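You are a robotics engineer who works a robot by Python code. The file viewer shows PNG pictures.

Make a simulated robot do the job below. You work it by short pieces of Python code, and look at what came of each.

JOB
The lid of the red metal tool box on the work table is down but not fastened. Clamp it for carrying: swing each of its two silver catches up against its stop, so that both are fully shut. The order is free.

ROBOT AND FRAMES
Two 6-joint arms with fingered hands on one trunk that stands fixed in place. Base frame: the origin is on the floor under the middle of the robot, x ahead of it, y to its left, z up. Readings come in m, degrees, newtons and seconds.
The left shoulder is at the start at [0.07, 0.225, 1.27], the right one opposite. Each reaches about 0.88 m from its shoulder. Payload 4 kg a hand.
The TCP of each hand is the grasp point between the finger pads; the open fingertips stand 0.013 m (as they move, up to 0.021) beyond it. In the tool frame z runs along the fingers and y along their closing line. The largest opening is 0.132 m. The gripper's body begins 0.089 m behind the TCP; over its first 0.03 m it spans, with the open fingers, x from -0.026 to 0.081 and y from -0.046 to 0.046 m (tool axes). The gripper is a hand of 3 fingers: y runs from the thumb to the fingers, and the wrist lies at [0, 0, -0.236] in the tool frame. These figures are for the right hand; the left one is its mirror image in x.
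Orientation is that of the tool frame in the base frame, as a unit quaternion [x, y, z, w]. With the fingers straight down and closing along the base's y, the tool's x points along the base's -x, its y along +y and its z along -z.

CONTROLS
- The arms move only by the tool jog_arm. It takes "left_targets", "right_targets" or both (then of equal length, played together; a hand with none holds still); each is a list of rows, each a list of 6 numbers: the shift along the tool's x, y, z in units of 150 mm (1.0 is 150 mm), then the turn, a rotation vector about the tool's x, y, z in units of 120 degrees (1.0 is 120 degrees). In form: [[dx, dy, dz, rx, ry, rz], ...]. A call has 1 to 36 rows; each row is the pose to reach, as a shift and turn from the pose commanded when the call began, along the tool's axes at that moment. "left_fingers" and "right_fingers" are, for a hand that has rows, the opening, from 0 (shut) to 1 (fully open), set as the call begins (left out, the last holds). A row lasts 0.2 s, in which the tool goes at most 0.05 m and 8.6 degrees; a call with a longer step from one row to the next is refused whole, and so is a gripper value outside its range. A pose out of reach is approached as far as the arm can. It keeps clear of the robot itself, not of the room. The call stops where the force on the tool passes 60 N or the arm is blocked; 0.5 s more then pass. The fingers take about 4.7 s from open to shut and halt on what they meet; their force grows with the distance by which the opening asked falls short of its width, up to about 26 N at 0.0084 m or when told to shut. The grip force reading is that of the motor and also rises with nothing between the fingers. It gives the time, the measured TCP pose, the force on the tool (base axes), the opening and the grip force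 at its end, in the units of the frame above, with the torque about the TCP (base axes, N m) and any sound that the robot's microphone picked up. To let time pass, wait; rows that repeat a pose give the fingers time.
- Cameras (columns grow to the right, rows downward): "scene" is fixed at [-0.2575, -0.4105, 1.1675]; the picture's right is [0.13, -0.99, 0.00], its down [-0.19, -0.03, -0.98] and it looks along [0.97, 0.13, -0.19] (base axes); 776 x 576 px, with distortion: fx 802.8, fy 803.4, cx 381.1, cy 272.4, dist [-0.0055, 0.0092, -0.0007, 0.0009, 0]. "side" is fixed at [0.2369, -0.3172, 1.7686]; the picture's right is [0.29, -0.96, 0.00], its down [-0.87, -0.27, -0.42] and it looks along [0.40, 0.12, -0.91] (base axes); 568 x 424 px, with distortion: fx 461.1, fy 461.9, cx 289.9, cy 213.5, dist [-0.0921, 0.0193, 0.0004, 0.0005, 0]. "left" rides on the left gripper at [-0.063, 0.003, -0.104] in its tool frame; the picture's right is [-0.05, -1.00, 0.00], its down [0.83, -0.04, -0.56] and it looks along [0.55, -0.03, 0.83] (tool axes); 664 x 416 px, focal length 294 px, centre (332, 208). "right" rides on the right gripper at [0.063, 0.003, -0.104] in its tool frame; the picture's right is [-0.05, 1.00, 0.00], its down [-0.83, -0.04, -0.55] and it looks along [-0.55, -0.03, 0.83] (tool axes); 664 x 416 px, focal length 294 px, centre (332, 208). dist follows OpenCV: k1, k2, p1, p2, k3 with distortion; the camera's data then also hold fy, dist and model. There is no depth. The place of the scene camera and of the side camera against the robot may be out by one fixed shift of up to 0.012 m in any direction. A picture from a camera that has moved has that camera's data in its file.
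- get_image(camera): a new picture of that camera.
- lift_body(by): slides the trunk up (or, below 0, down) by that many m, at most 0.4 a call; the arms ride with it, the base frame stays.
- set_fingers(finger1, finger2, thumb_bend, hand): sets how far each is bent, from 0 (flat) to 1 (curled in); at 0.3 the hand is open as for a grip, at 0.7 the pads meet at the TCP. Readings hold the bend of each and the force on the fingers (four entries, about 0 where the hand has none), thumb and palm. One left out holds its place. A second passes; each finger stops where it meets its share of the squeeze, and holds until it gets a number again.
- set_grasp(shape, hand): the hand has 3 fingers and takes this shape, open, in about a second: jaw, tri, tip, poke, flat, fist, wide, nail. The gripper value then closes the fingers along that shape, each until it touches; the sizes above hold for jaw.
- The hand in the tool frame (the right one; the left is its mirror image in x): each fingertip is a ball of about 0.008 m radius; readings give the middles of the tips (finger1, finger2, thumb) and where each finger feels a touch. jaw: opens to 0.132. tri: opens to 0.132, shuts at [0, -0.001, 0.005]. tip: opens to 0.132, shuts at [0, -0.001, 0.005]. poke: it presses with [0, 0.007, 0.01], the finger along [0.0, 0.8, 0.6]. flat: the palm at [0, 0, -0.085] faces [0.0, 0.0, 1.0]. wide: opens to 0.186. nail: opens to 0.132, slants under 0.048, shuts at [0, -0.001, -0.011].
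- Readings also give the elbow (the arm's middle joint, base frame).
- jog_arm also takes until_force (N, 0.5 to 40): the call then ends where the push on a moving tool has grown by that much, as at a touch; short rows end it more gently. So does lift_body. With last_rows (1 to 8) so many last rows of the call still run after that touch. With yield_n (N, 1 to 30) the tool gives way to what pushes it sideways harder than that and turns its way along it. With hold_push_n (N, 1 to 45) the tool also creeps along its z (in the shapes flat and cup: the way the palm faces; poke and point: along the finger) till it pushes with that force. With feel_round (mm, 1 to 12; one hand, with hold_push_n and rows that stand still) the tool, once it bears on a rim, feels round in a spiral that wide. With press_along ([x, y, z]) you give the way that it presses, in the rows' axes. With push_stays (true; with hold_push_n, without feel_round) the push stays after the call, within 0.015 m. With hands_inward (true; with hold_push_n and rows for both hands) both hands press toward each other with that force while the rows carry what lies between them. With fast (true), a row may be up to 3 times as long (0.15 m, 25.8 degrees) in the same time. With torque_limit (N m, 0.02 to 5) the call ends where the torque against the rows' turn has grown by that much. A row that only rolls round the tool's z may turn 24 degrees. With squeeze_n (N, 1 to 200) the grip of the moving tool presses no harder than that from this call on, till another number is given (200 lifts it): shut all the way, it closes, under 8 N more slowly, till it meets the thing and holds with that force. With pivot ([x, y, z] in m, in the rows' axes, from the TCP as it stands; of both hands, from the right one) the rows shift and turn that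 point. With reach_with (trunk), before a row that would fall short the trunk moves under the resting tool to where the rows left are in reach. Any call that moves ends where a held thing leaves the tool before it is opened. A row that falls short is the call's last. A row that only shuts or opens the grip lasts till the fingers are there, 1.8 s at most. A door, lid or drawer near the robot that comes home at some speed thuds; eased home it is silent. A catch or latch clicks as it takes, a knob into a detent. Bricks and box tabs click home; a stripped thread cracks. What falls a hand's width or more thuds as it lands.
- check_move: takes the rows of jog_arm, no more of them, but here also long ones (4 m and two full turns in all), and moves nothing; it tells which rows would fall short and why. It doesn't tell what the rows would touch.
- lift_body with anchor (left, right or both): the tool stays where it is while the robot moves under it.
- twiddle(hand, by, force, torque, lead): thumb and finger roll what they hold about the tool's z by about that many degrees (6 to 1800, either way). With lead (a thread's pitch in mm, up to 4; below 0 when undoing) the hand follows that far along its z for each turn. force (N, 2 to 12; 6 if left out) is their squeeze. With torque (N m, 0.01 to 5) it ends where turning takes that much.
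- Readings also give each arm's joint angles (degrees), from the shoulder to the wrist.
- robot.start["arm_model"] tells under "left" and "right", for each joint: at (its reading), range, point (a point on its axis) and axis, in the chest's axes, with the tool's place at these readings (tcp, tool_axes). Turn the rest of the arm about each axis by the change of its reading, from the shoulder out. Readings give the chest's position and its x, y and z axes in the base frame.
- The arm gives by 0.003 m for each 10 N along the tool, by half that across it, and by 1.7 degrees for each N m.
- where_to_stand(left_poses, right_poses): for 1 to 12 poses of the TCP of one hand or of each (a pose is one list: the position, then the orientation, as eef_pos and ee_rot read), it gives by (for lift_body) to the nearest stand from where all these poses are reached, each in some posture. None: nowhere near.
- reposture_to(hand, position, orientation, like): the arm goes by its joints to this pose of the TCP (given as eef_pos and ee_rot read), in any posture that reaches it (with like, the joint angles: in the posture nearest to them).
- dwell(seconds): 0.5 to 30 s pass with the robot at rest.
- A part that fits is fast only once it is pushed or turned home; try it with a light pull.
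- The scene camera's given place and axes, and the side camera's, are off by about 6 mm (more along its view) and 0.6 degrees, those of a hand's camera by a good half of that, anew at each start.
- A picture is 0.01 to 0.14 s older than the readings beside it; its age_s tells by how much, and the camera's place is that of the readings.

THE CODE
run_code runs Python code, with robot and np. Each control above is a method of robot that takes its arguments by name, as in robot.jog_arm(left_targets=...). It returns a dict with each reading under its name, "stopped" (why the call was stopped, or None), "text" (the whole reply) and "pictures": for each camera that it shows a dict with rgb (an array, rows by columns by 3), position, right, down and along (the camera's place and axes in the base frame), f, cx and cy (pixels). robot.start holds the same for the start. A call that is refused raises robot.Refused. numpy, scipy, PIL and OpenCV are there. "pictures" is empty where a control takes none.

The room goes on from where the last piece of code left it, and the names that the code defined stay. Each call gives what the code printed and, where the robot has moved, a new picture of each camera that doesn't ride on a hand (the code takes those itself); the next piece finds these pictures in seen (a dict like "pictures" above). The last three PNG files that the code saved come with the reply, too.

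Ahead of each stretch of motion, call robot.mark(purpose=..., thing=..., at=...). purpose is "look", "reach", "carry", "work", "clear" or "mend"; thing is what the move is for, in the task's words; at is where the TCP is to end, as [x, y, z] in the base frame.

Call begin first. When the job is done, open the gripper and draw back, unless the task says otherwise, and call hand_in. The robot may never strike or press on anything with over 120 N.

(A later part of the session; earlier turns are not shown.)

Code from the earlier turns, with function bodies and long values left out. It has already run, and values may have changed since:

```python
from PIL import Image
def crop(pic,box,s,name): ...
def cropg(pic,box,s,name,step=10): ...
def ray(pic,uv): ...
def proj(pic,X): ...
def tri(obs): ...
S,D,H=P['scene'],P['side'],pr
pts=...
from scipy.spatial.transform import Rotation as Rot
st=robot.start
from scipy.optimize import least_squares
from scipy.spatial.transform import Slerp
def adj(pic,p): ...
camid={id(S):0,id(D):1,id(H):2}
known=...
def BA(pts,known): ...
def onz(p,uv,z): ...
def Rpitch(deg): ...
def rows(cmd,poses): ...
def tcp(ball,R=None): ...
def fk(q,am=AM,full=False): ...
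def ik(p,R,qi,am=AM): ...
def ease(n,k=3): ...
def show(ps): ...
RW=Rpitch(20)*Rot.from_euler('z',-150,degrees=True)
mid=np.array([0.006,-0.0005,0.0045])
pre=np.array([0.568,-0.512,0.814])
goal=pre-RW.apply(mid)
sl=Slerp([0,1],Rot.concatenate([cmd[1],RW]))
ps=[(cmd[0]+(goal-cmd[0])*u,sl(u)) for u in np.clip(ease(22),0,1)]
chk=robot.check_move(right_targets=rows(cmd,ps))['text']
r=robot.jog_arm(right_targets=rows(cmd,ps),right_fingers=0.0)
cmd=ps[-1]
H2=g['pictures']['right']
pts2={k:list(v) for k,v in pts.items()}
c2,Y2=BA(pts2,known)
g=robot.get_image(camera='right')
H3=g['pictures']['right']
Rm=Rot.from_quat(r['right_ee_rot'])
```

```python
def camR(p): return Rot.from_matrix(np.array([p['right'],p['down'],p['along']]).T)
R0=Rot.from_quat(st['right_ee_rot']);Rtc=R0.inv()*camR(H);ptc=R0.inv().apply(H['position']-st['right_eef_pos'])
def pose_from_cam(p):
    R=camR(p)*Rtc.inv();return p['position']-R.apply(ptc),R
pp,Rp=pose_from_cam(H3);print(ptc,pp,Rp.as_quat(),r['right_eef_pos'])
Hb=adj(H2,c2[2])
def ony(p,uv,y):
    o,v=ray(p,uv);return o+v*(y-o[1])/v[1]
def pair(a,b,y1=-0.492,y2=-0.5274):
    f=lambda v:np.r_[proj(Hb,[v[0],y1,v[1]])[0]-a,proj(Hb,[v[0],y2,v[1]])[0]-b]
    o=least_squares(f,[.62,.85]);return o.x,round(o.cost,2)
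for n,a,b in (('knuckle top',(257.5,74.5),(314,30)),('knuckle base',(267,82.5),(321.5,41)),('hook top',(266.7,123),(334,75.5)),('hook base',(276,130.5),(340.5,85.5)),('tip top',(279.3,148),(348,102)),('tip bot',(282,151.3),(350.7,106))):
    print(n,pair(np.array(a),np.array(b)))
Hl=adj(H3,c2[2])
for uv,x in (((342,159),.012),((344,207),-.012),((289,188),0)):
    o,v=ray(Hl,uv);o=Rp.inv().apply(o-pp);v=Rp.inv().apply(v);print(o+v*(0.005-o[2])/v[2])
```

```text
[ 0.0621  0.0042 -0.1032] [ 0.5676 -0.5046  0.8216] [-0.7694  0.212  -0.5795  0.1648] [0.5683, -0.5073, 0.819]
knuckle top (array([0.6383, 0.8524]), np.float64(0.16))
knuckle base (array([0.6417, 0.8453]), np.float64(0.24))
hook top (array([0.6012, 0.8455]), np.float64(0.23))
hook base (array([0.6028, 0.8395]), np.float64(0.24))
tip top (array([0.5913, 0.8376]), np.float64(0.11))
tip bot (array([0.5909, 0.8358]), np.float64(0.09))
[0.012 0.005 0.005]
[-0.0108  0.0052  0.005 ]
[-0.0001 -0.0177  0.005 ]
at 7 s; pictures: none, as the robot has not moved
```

```python
def brief(r):
    print('stopped:',r['stopped'])
    print('\n'.join(l for l in r['text'].split('\n') if not l.startswith(('left_','chest','trunk'))))
cmd=(pp,Rp)
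RW=Rpitch(16)*Rot.from_euler('z',-170,degrees=True)
fb=np.array([0.012,0.006,0.005])
hinge=np.array([0.641,0.853])
def ball(th,y,s=0.043,n=0.0177):
    a=np.radians(th);v=hinge+s*np.array([-np.sin(a),np.cos(a)])+n*np.array([-np.cos(a),-np.sin(a)]);return np.array([v[0],y,v[1]])
yR,yL=-0.511,-0.292
b0=pp+Rp.apply(fb);b1=np.array([0.602,yR,0.819]);bc=np.array([0.580,yR,0.817])
sl=Slerp([0,1],Rot.concatenate([Rp,RW]))
ps=[]
for u,w in zip((.2,.45,.7,.9,1),(.25,.6,.9,1,1)):
    b=(1-u)**2*b0+2*u*(1-u)*bc+u*u*b1;R=sl(w);ps.append((b-R.apply(fb),R));print(b)
chk=robot.check_move(right_targets=rows(cmd,ps+[(ball(t,y)-RW.apply(fb),RW) for y in (yR,yL) for t in (110,50,0)]))['text'];print(chk)
assert 'every row' in chk
robot.mark(purpose='reach',thing='right silver catch of the tool box',at=[float(x) for x in ps[-1][0]])
r=robot.jog_arm(right_targets=rows(cmd,ps));cmd=ps[-1];brief(r);print(cmd[0])
H4=robot.get_image(camera='right')['pictures']['right'];print(pose_from_cam(H4)[0],(pose_from_cam(H4)[1]*RW.inv()).as_rotvec(degrees=True))
cropg(H4,(0,0,664,416),2,'c.png',50);
```

```text
[ 0.5773 -0.5141  0.8236]
[ 0.5828 -0.5125  0.8205]
[ 0.5903 -0.5114  0.8189]
[ 0.5978 -0.511   0.8187]
[ 0.602 -0.511  0.819]
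every row is in reach
right fingertips at the last pose, as now bent (base frame): [[0.623, -0.292, 0.895], [0.616, -0.288, 0.872], [0.62, -0.268, 0.887]]
stopped: None
time_s: 9.7
right_eef_pos: [0.5934, -0.5072, 0.8106]
right_ee_rot: [0.797, -0.069, 0.598, -0.052]
right_force: [0.9, -0.4, -0.7]
right_wrist_torque: [0.01, 0.01, -0.03]
right_opening: 0.0
right_finger_force: 3.1
right_shape: jaw
right_bend: [0.72, 0.72, 0.71]
right_finger forces: [0.0, 0.0, 0.1, 0.0, 0.1, 0.1]
right_fingertips: [[0.0116, 0.002, 0.0046], [-0.0118, 0.0019, 0.0042], [0.0, -0.0059, 0.0018]]
right_joint angles: [78.3, 38.6, 0.0, 71.8, -40.7, 72.5, 111.6]
right_elbow: [0.311, -0.4246, 1.1881]
right joints allow a turn about the tool's z of: [50.0, -280.0]
[ 0.5942 -0.503   0.81  ]
[ 0.5918 -0.5058  0.8121] [ 0.0071  0.0835 -0.0833]
at 10 s; pictures: scene, side, c.png
```

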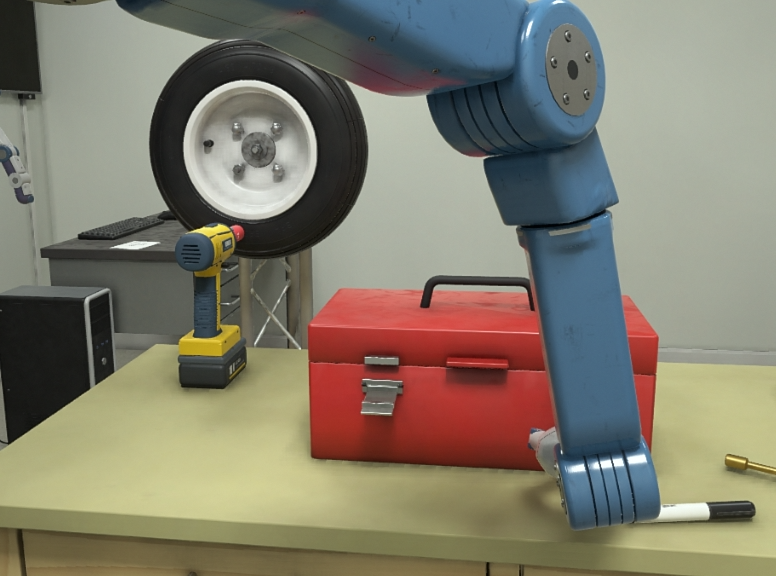

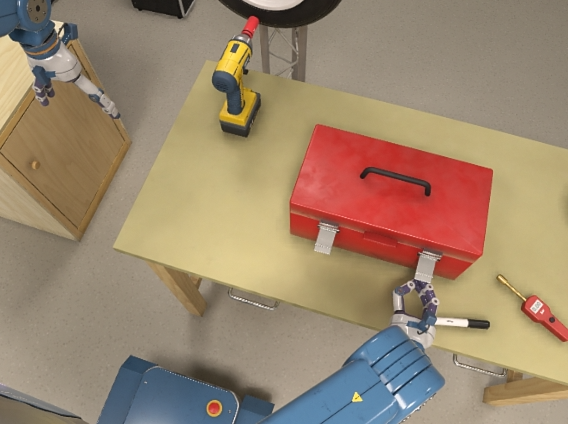

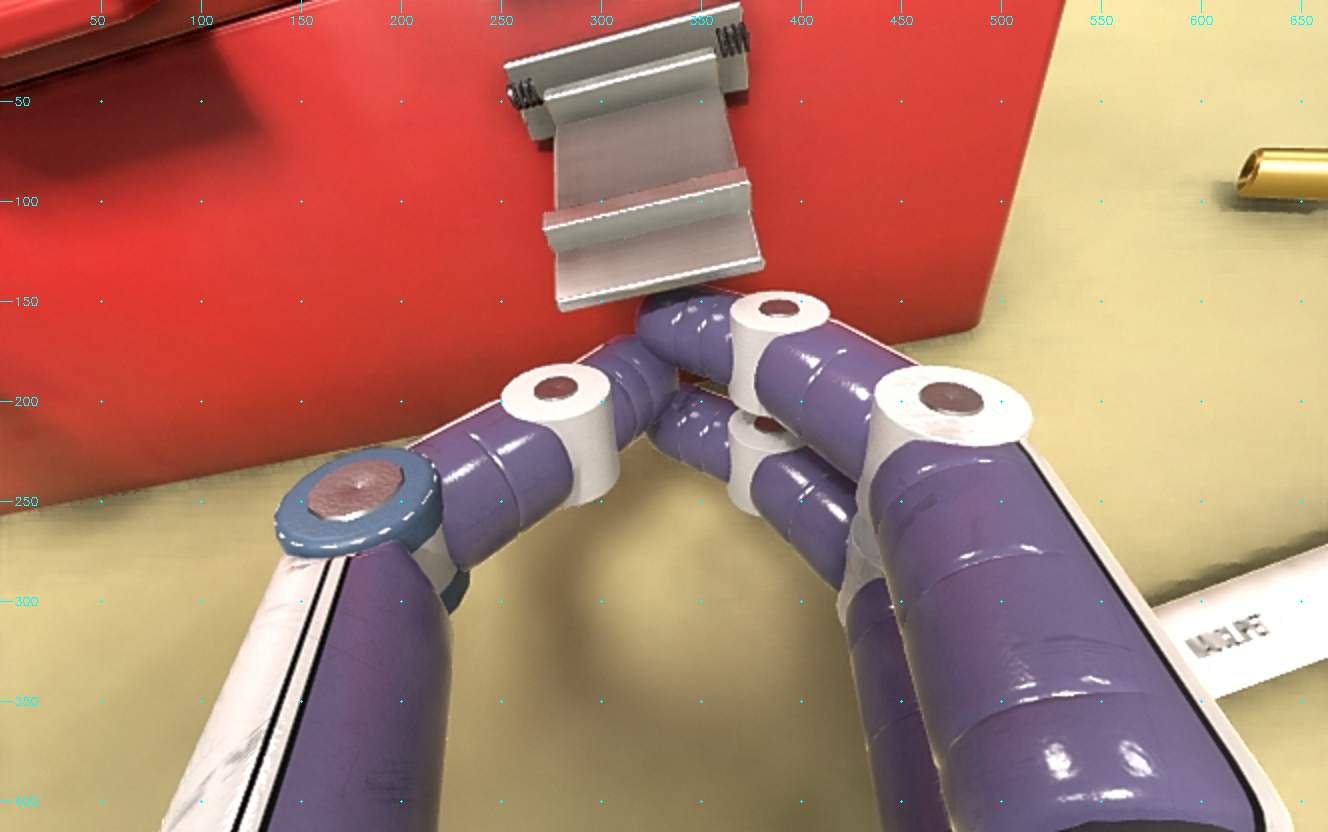

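```python
ptc=np.array([0.063,0.003,-0.104])
H4=robot.get_image(camera='right')['pictures']['right'];pc=pose_from_cam(H4)[0];print(pc)
pp4=proj(adj(H4,c2[2]),[Y2[k] for k in ('R tip +y','R tip -y','R pin +y','R pin -y')]);print(pp4)
assert np.abs(pp4-np.array([[278,151],[380,129.5],[253,47],[373,17]])).max()<9
cmd=((pc+np.array(r['right_eef_pos']))/2,RW)
fb=np.array([0.0116,0.002,0.0046])
yR=-0.510
def arc(y): 
    ths=[104,98,92,86,80,74,68,62,56,50,44,38,32,27,22,18,14.5,11.5,9,7,5,3.5,2,1,0]
    return [(ball(t,y,s=np.interp(t,[0,70],[0.041,0.044]))-RW.apply(fb),RW) for t in ths]
ps=arc(yR)
robot.mark(purpose='work',thing='right silver catch of the tool box',at=[float(x) for x in ps[-1][0]])
r=robot.jog_arm(right_targets=rows(cmd,ps),until_force=9);brief(r);print(ps[-1][0])
print('ball',np.array(r['right_eef_pos'])+Rot.from_quat(r['right_ee_rot']).apply(r['right_fingertips'][0]))
H5=robot.get_image(camera='right')['pictures']['right'];print(pose_from_cam(H5)[0])
cropg(H5,(0,0,664,416),2,'c.png',50);
```

```text
[ 0.5922 -0.5068  0.8109]
[[276.2538 152.6195]
 [378.6117 130.7811]
 [253.1393  48.6112]
 [371.8608  20.21  ]]
stopped: None
time_s: 15.2
right_eef_pos: [0.6167, -0.5033, 0.8829]
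right_ee_rot: [0.797, -0.07, 0.598, -0.051]
right_force: [-0.2, 0.1, -0.5]
right_wrist_torque: [-0.01, 0.0, 0.01]
right_opening: 0.0
right_finger_force: 2.9
right_shape: jaw
right_bend: [0.72, 0.72, 0.71]
right_finger forces: [0.0, 0.0, 0.0, 0.1, 0.0, 0.0]
right_fingertips: [[0.0123, 0.0012, 0.0054], [-0.0119, 0.0019, 0.0049], [0.0007, -0.0054, 0.0032]]
right_joint angles: [96.0, 46.3, 0.0, 83.9, -48.2, 64.8, 104.7]
right_elbow: [0.2956, -0.459, 1.2639]
right joints allow a turn about the tool's z of: [60.0, -280.0]
heard: click
[ 0.6158 -0.506   0.8846]
ball [ 0.6252 -0.5066  0.8928]
[ 0.6171 -0.5042  0.8834]
at 15 s; pictures: scene, side, c.png
```

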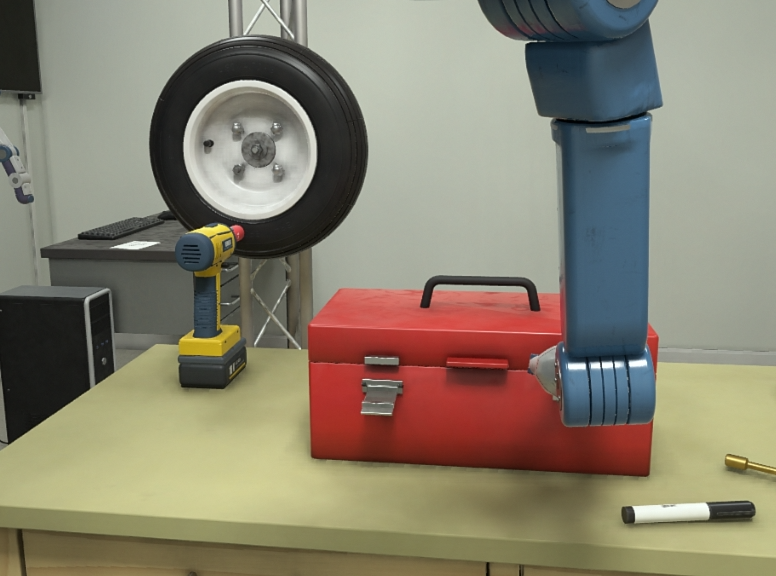

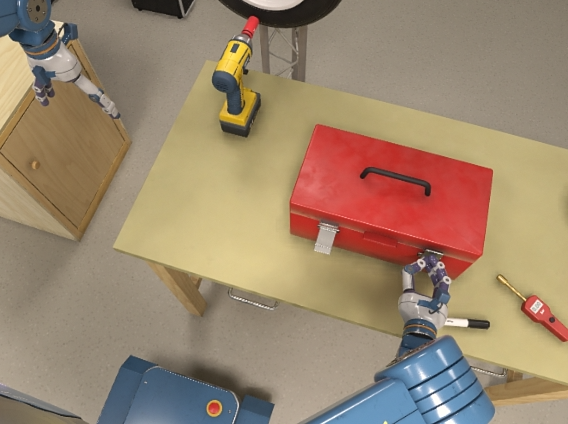

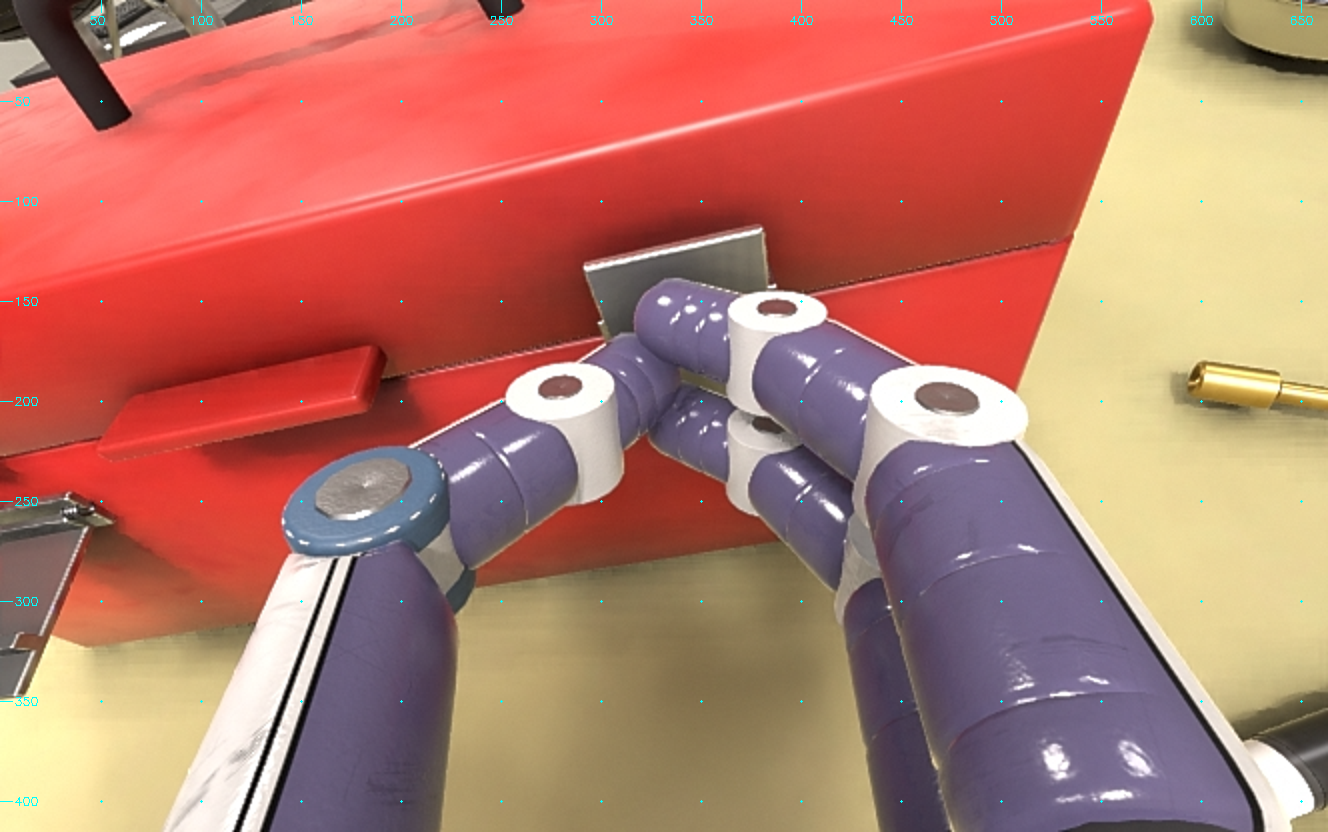

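```python
H5=robot.get_image(camera='right')['pictures']['right']
Hb=adj(H5,c2[2]);print('tip outer',pair(np.array([291.3,133.3]),np.array([381,115])),pose_from_cam(H5)[0])
cmd=ps[-1]
ps=[(cmd[0]+np.array([0.001*i,0,0]),RW) for i in range(1,8)]
robot.mark(purpose='work',thing='right silver catch of the tool box',at=[float(x) for x in ps[3][0]])
r=robot.jog_arm(right_targets=rows(cmd,ps),until_force=3);brief(r)
print('ball',np.array(r['right_eef_pos'])+Rot.from_quat(r['right_ee_rot']).apply(r['right_fingertips'][0]))
H6=robot.get_image(camera='right')['pictures']['right'];print(pose_from_cam(H6)[0])
Image.fromarray(np.vstack([cropg(H5,(270,100,410,180),8,None),cropg(H6,(270,100,410,180),8,None)])).save('c.png')
```

```text
tip outer (array([0.6338, 0.9038]), np.float64(2.18)) [ 0.6171 -0.5042  0.8834]
stopped: stopped in row 2 (right hand): the force on the tool changed by as much as was asked; the commanded pose now lies on the row's line, as far along as the tool got
time_s: 16.1
right_eef_pos: [0.6159, -0.5019, 0.8837]
right_ee_rot: [0.796, -0.069, 0.599, -0.051]
right_force: [-0.8, -0.8, -0.3]
right_wrist_torque: [-0.02, 0.0, -0.08]
right_opening: 0.0
right_finger_force: 2.9
right_shape: jaw
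right_bend: [0.72, 0.72, 0.71]
right_finger forces: [0.0, 0.0, 0.0, 0.0, 0.0, 0.1]
right_fingertips: [[0.0123, 0.0012, 0.0054], [-0.0119, 0.0019, 0.0049], [0.0007, -0.0054, 0.0032]]
right_joint angles: [96.2, 46.3, 0.0, 84.2, -48.1, 64.8, 104.5]
right_elbow: [0.2942, -0.4585, 1.2626]
right joints allow a turn about the tool's z of: [60.0, -280.0]
stopped in row 2 (right hand): the force on the tool changed by as much as was asked; the commanded pose now lies on the row's line, as far along as the tool got
ball [ 0.6244 -0.5052  0.8937]
[ 0.6168 -0.5022  0.8846]
at 16 s; pictures: scene, side, c.png
```

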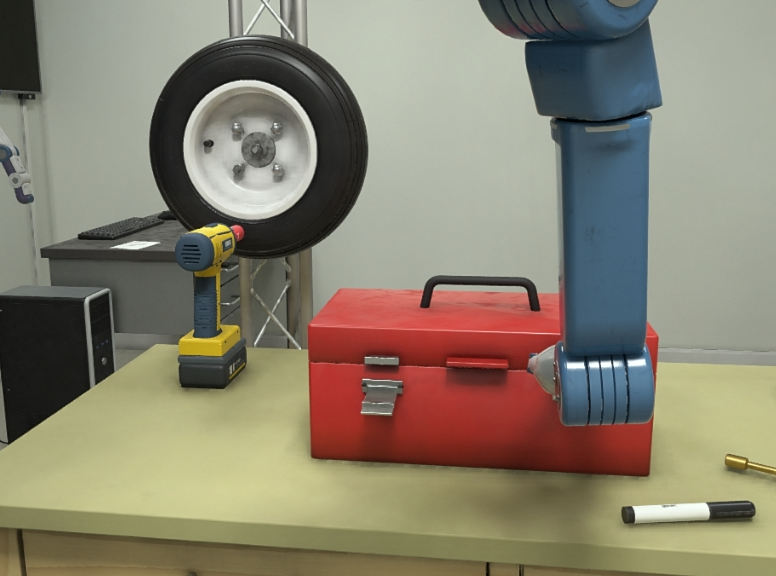

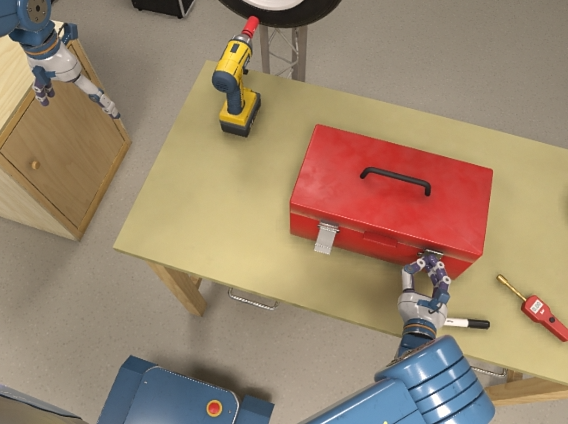

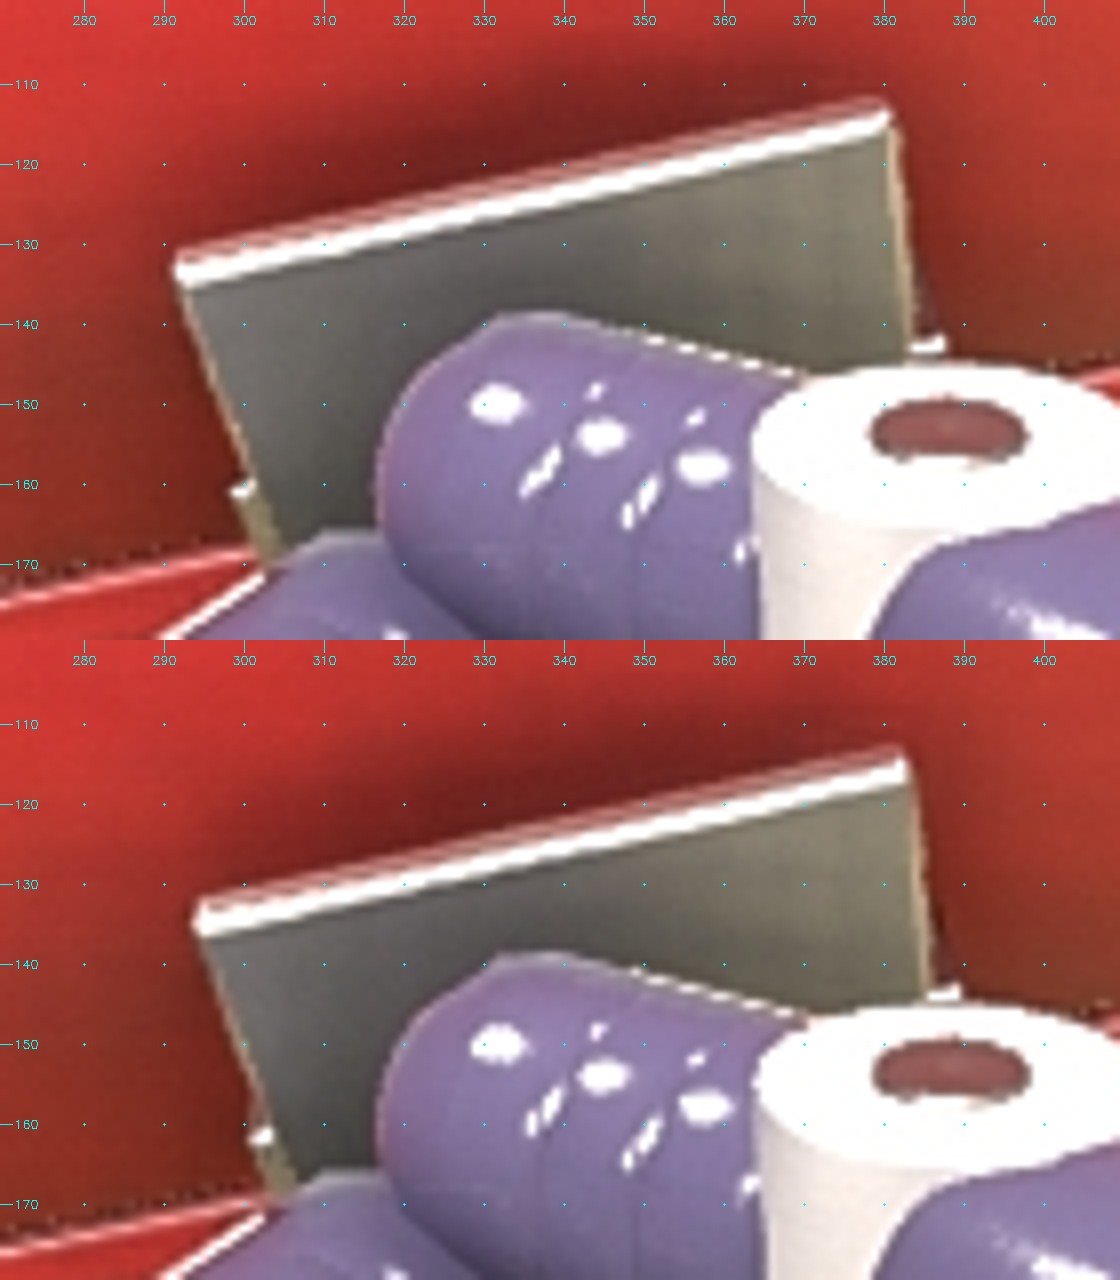

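```python
Hb=adj(H5,c2[2]);print('tip',pair(np.array([291.3,133.3]),np.array([381,114.5]),-.492,-.5275),'keeper',pair(np.array([298.5,161]),np.array([387.5,142.3]),-.4898,-.5298))
print(proj(Hb,[Y2['L pin -y'],Y2['L tip -y']]),'seen (44,255),(11,347)')
cmd=((pose_from_cam(H6)[0]+np.array(r['right_eef_pos']))/2,RW)
yL=-0.291
b0=cmd[0]+RW.apply(fb);B=[b0,np.array([0.555,-0.495,0.885]),np.array([0.545,-0.30,0.812]),np.array([0.601,yL,0.818])]
ps=[]
for u in np.clip(ease(13,2.5),0,1):
    b=(1-u)**3*B[0]+3*u*(1-u)**2*B[1]+3*u*u*(1-u)*B[2]+u**3*B[3];ps.append((b-RW.apply(fb),RW));print(b)
chk=robot.check_move(right_targets=rows(cmd,ps))['text'];print(chk)
assert 'every row' in chk
robot.mark(purpose='reach',thing='left silver catch of the tool box',at=[float(x) for x in ps[-1][0]])
r=robot.jog_arm(right_targets=rows(cmd,ps));cmd=ps[-1];brief(r);print(cmd[0])
H7=robot.get_image(camera='right')['pictures']['right'];print(pose_from_cam(H7)[0],(pose_from_cam(H7)[1]*RW.inv()).as_rotvec(degrees=True))
print(proj(adj(H7,c2[2]),[Y2[k] for k in ('L tip +y','L tip -y','L pin +y','L pin -y')]))
cropg(H7,(0,0,664,416),2,'c.png',50);
```

```text
tip (array([0.634 , 0.9038]), np.float64(1.61)) keeper (array([0.6375, 0.8869]), np.float64(0.29))
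[[ 42.9145 256.0102]
 [  8.0041 349.745 ]] seen (44,255),(11,347)
[ 0.6168 -0.5042  0.8924]
[ 0.6041 -0.4969  0.8889]
[ 0.5906 -0.4818  0.8824]
[ 0.5799 -0.4614  0.8743]
[ 0.5721 -0.4374  0.865 ]
[ 0.567  -0.4112  0.8552]
[ 0.5649 -0.3843  0.8455]
[ 0.5656 -0.3582  0.8364]
[ 0.5693 -0.3344  0.8284]
[ 0.5759 -0.3143  0.8223]
[ 0.5855 -0.2996  0.8186]
[ 0.5953 -0.2926  0.8177]
[ 0.601 -0.291  0.818]
every row is in reach
right fingertips at the last pose, as now bent (base frame): [[0.602, -0.294, 0.817], [0.595, -0.29, 0.794], [0.597, -0.284, 0.807]]
stopped: None
time_s: 19.1
right_eef_pos: [0.5944, -0.2897, 0.809]
right_ee_rot: [0.797, -0.069, 0.598, -0.051]
right_force: [0.3, 0.4, -0.1]
right_wrist_torque: [0.0, 0.01, -0.01]
right_opening: 0.0
right_finger_force: 3.3
right_shape: jaw
right_bend: [0.72, 0.72, 0.71]
right_finger forces: [0.0, 0.0, 0.0, 0.0, 0.0, 0.1]
right_fingertips: [[0.0123, 0.0012, 0.0054], [-0.0119, 0.0019, 0.0049], [0.0007, -0.0054, 0.0032]]
right_joint angles: [82.7, 11.1, 0.0, 93.3, -11.0, 85.5, 99.2]
right_elbow: [0.3793, -0.2874, 1.199]
right joints allow a turn about the tool's z of: [70.0, -270.0]
[ 0.5935 -0.287   0.8086]
[ 0.595  -0.2886  0.8095] [ 0.0188  0.1713 -0.0809]
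[[272.2922 156.9515]
 [376.7476 133.5191]
 [249.7037  52.0149]
 [369.839   20.9536]]
at 19 s; pictures: scene, side, c.png
```

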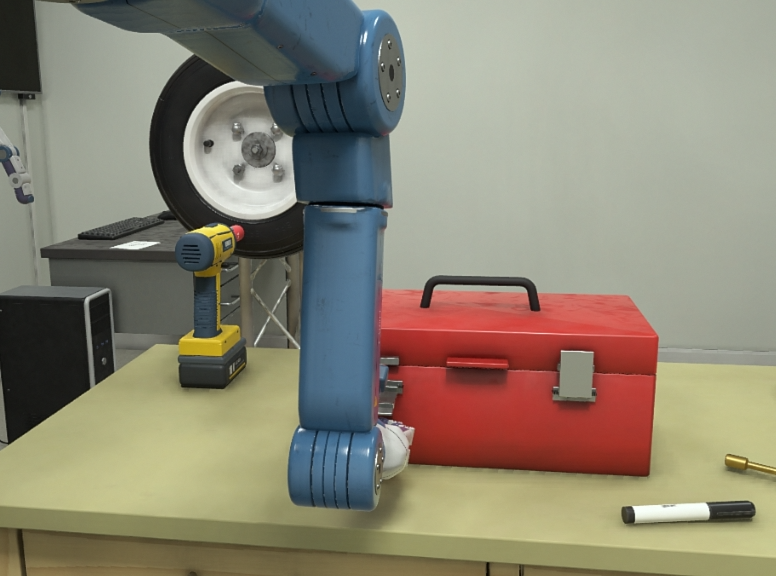

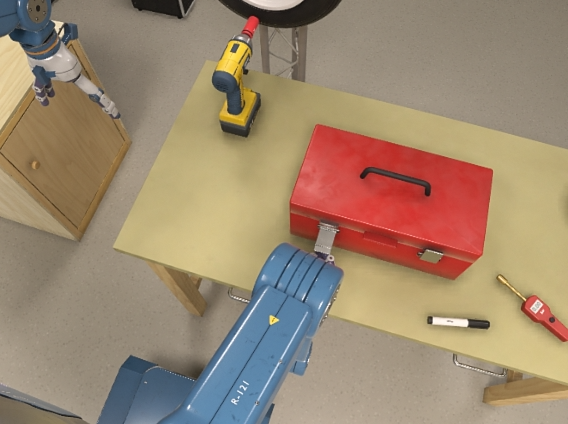

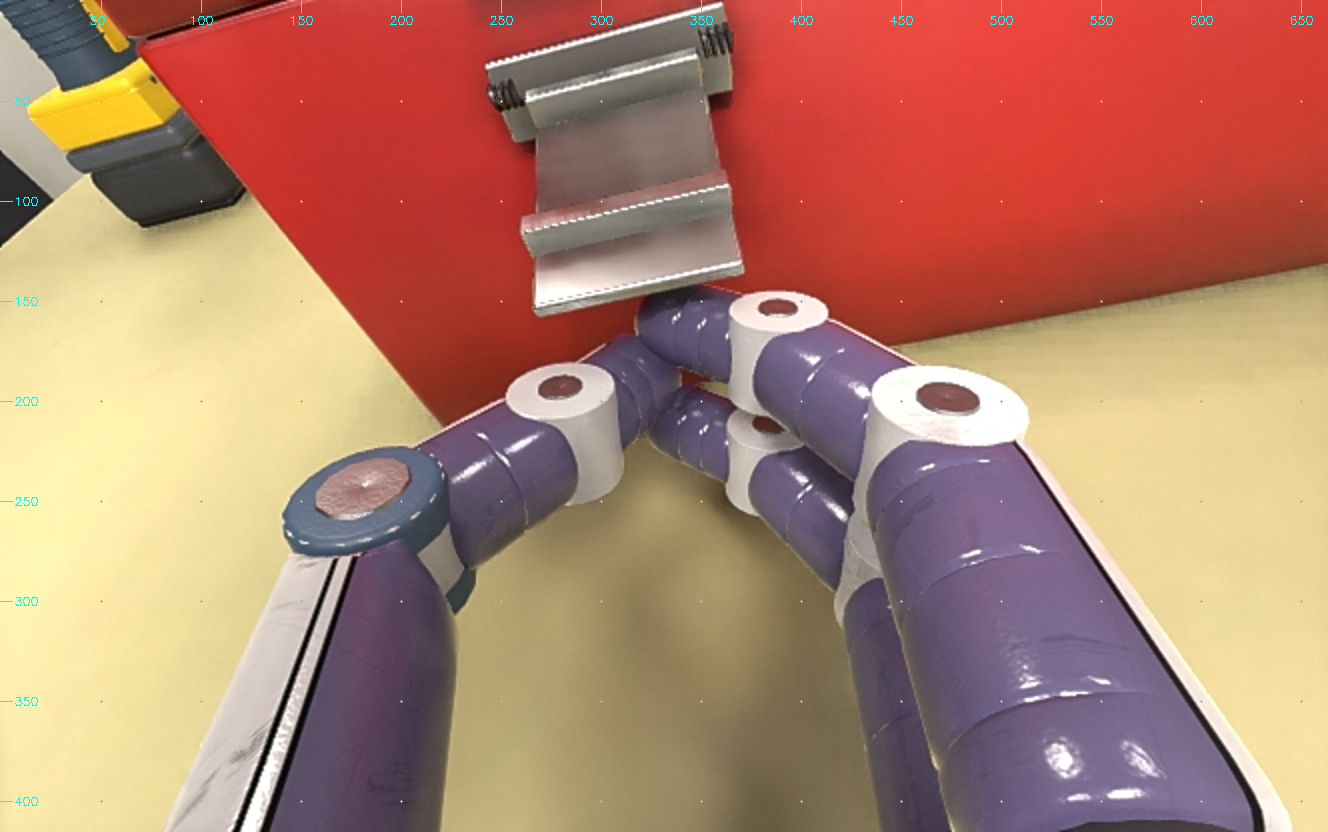

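```python
H7=robot.get_image(camera='right')['pictures']['right'];pc=pose_from_cam(H7)[0];print(pc)
cmd=((pc+np.array(r['right_eef_pos']))/2,RW)
ps=arc(-0.2905)
ps+=[(ps[-1][0]+np.array([d,0,0]),RW) for d in (0.0008,0.0016,0.0024,0.003)]
robot.mark(purpose='work',thing='left silver catch of the tool box',at=[float(x) for x in ps[-1][0]])
r=robot.jog_arm(right_targets=rows(cmd,ps),until_force=9);brief(r);print(ps[-1][0])
print('ball',np.array(r['right_eef_pos'])+Rot.from_quat(r['right_ee_rot']).apply(r['right_fingertips'][0]))
H8=robot.get_image(camera='right')['pictures']['right'];print(pose_from_cam(H8)[0])
cropg(H8,(0,0,664,416),2,'c.png',50);cropg(H8,(270,100,410,180),8,'b.png');
```

```text
[ 0.595  -0.2886  0.8095]
stopped: None
time_s: 25.1
right_eef_pos: [0.6168, -0.2871, 0.8833]
right_ee_rot: [0.798, -0.069, 0.597, -0.051]
right_force: [-2.6, 1.0, -0.9]
right_wrist_torque: [-0.03, -0.02, -0.02]
right_opening: 0.0
right_finger_force: 2.5
right_shape: jaw
right_bend: [0.72, 0.72, 0.71]
right_finger forces: [5.1, 0.0, 0.0, 0.0, 0.0, 0.0]
right_fingertips: [[0.0117, 0.0022, 0.0046], [-0.0119, 0.0019, 0.0049], [0.0007, -0.0054, 0.0032]]
right_touch: [[0.0122, -0.0017, 0.0096], -, -]
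right_joint angles: [96.5, 13.2, 0.0, 104.6, -12.2, 82.5, 96.5]
right_elbow: [0.385, -0.3014, 1.2743]
right joints allow a turn about the tool's z of: [70.0, -270.0]
heard: click
[ 0.6188 -0.2865  0.8846]
ball [ 0.6244 -0.2913  0.8927]
[ 0.617  -0.2872  0.8835]
at 25 s; pictures: scene, side, c.png, b.png
```

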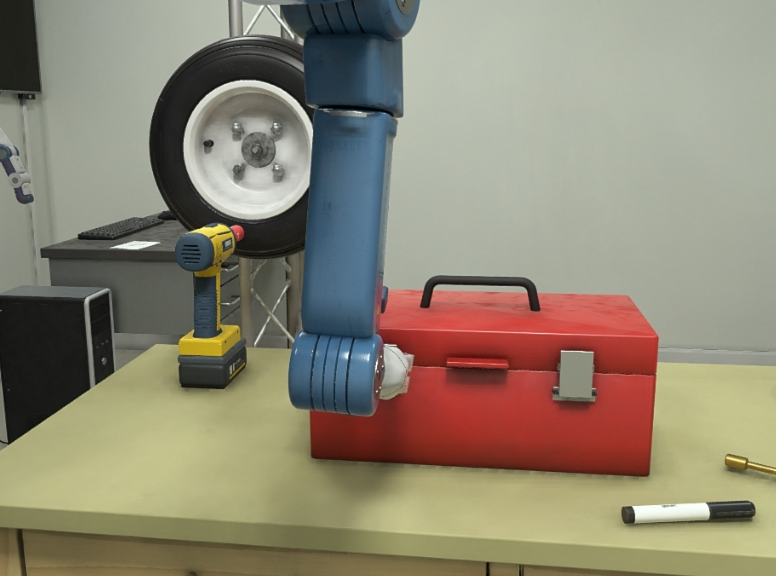

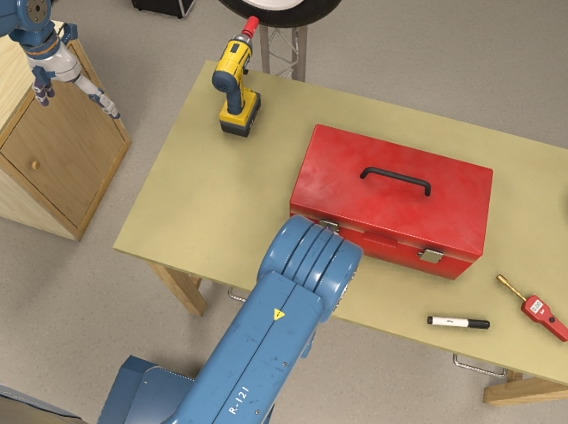

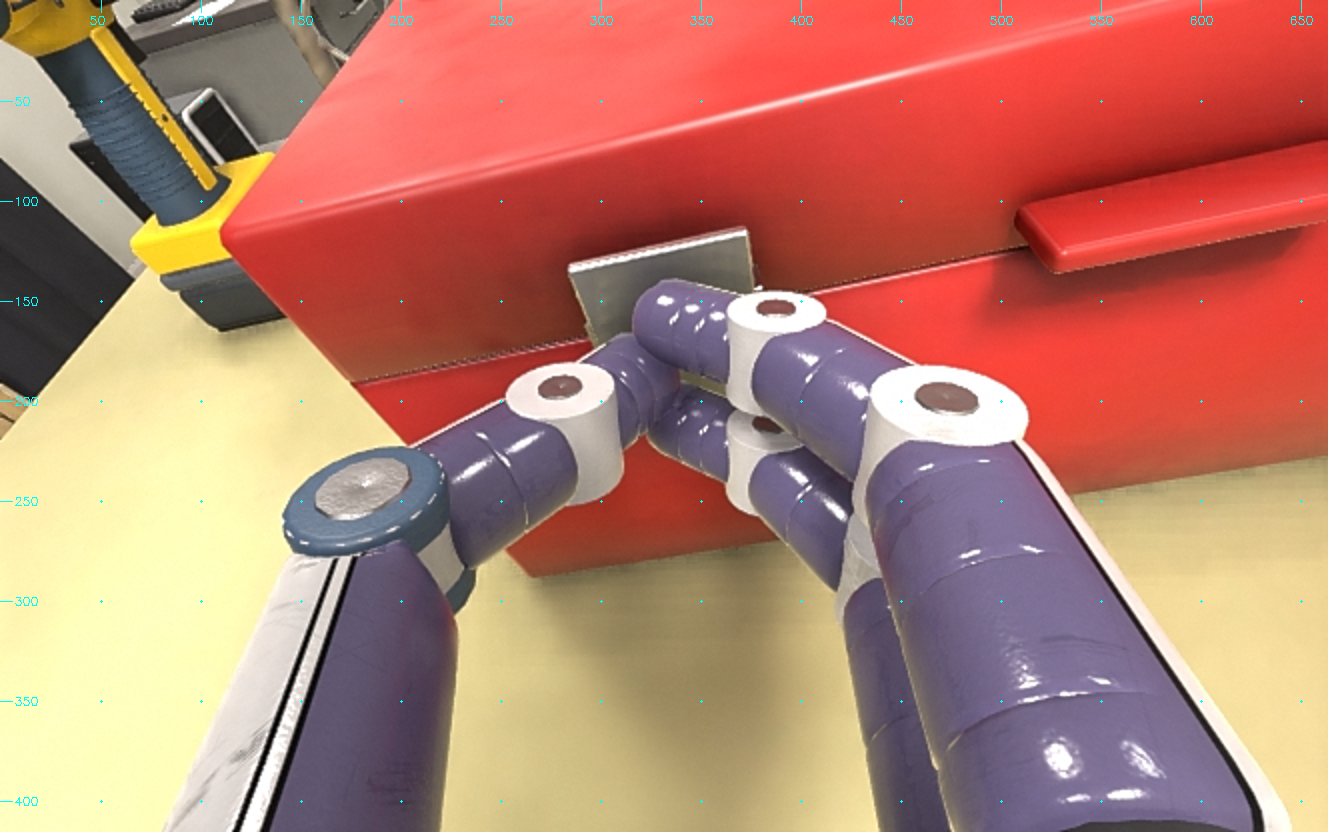

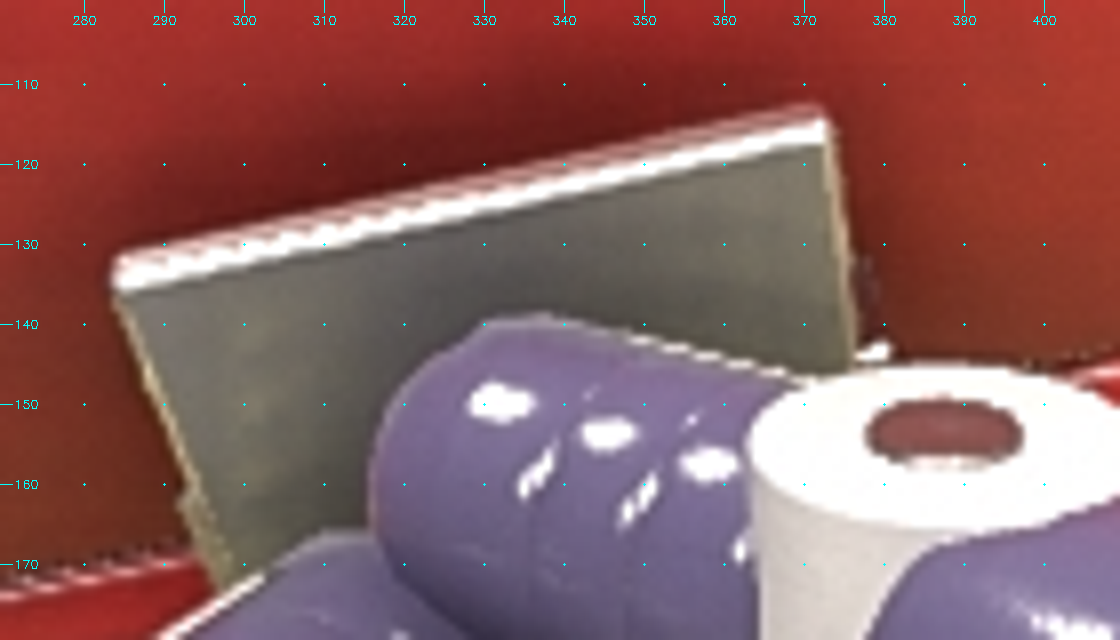

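```python
cmd=ps[-1]
p0=cmd[0];p1=np.array([0.53,-0.29,0.89]);p2=np.array([0.51,-0.30,1.0])
ps=[((1-u)**2*p0+2*u*(1-u)*p1+u*u*p2,RW) for u in np.clip(ease(11,2),0,1)]
chk=robot.check_move(right_targets=rows(cmd,ps))['text'];print(chk)
assert 'every row' in chk
robot.mark(purpose='clear',thing='red metal tool box',at=[float(x) for x in p2])
r=robot.jog_arm(right_targets=rows(cmd,ps),right_fingers=1.0);cmd=ps[-1];brief(r)
```

```text
every row is in reach
right fingertips at the last pose, as now bent (base frame): [[0.517, -0.304, 1.008], [0.511, -0.3, 0.985], [0.513, -0.294, 0.998]]
stopped: None
time_s: 27.9
right_eef_pos: [0.5094, -0.3004, 0.9974]
right_ee_rot: [0.796, -0.069, 0.599, -0.05]
right_force: [-0.3, 0.0, 0.4]
right_wrist_torque: [-0.04, 0.01, -0.02]
right_opening: 0.1311
right_finger_force: 0.0
right_shape: jaw
right_bend: [0.3, 0.3, 0.31]
right_finger forces: [0.0, 0.0, 0.0, 0.0, 0.0, 0.1]
right_fingertips: [[0.0119, 0.0732, 0.0048], [-0.0121, 0.0724, 0.0056], [0.0004, -0.075, 0.0039]]
right_joint angles: [117.2, 42.7, 0.0, 137.6, -30.0, 87.1, 69.7]
right_elbow: [0.2965, -0.4456, 1.3518]
right joints allow a turn about the tool's z of: [90.0, -240.0]
at 28 s; pictures: scene, side
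```

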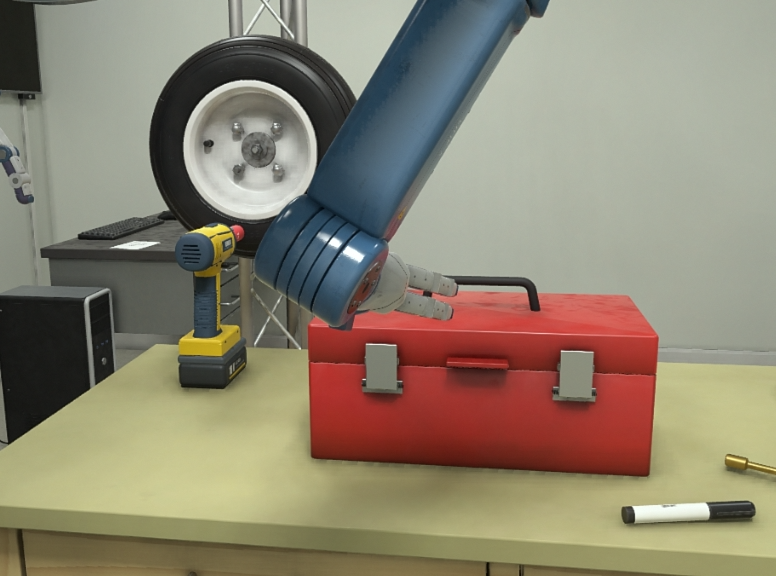

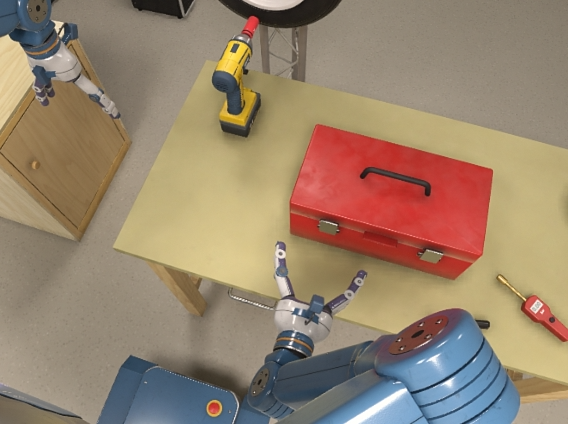

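```python
S9=robot.get_image(camera='scene')['pictures']['scene'];H9=robot.get_image(camera='right')['pictures']['right']
Image.fromarray(np.vstack([cropg(S,(290,310,776,540),2,None,50),cropg(S9,(290,310,776,540),2,None,50)])).save('a.png')
Image.fromarray(np.hstack([cropg(S9,(350,333,415,410),9,None),cropg(S9,(545,340,610,417),9,None)])).save('b.png')
cropg(H9,(0,0,664,416),2,'c.png',50);
```

```text
at 28 s; pictures: a.png, b.png, c.png
```

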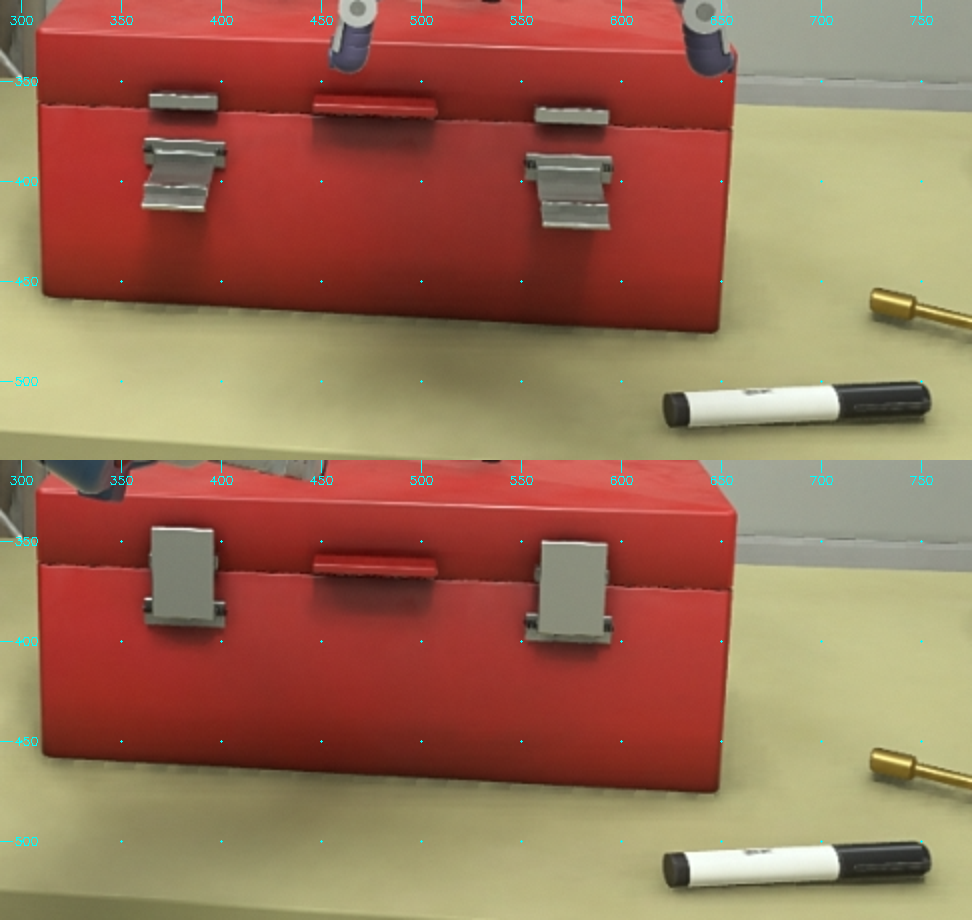

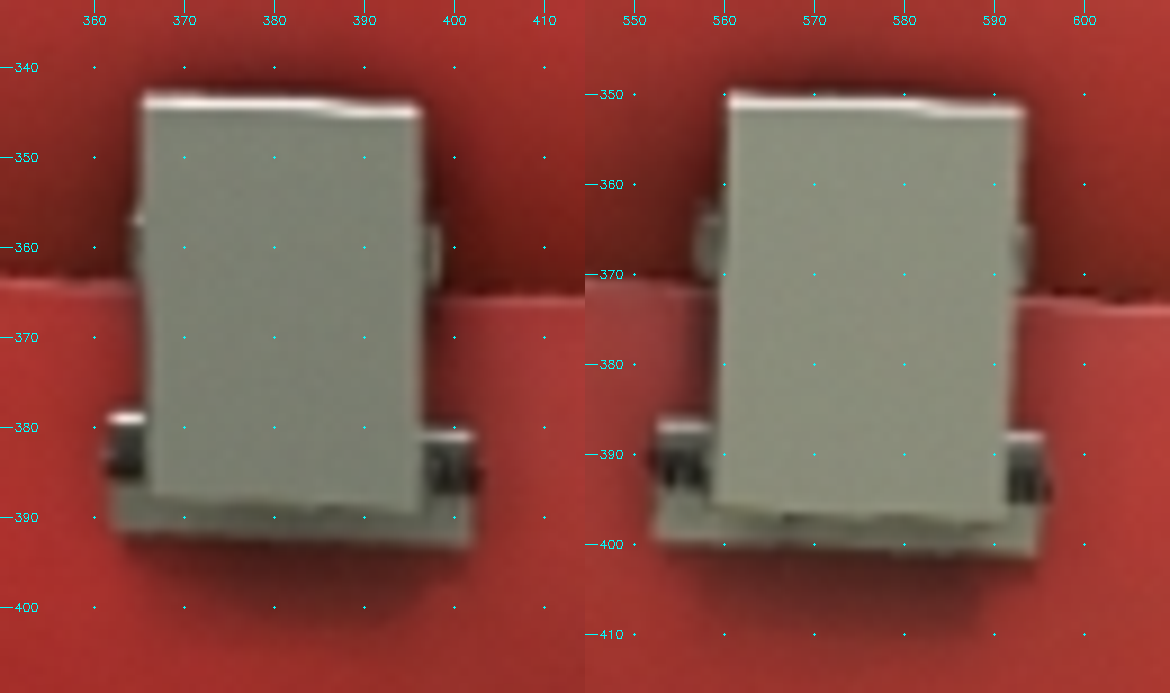

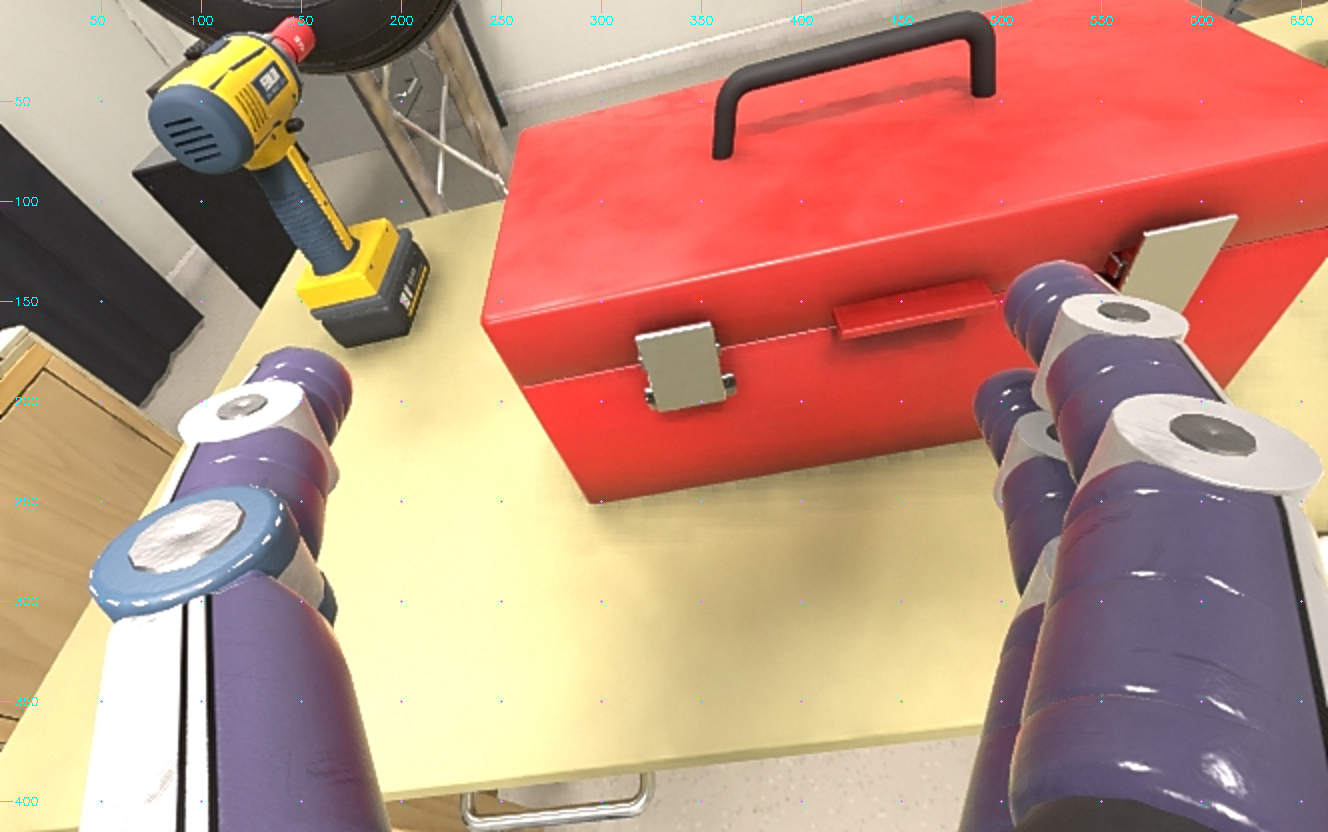

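Request:
hand_in()

```text
Handed in.
```

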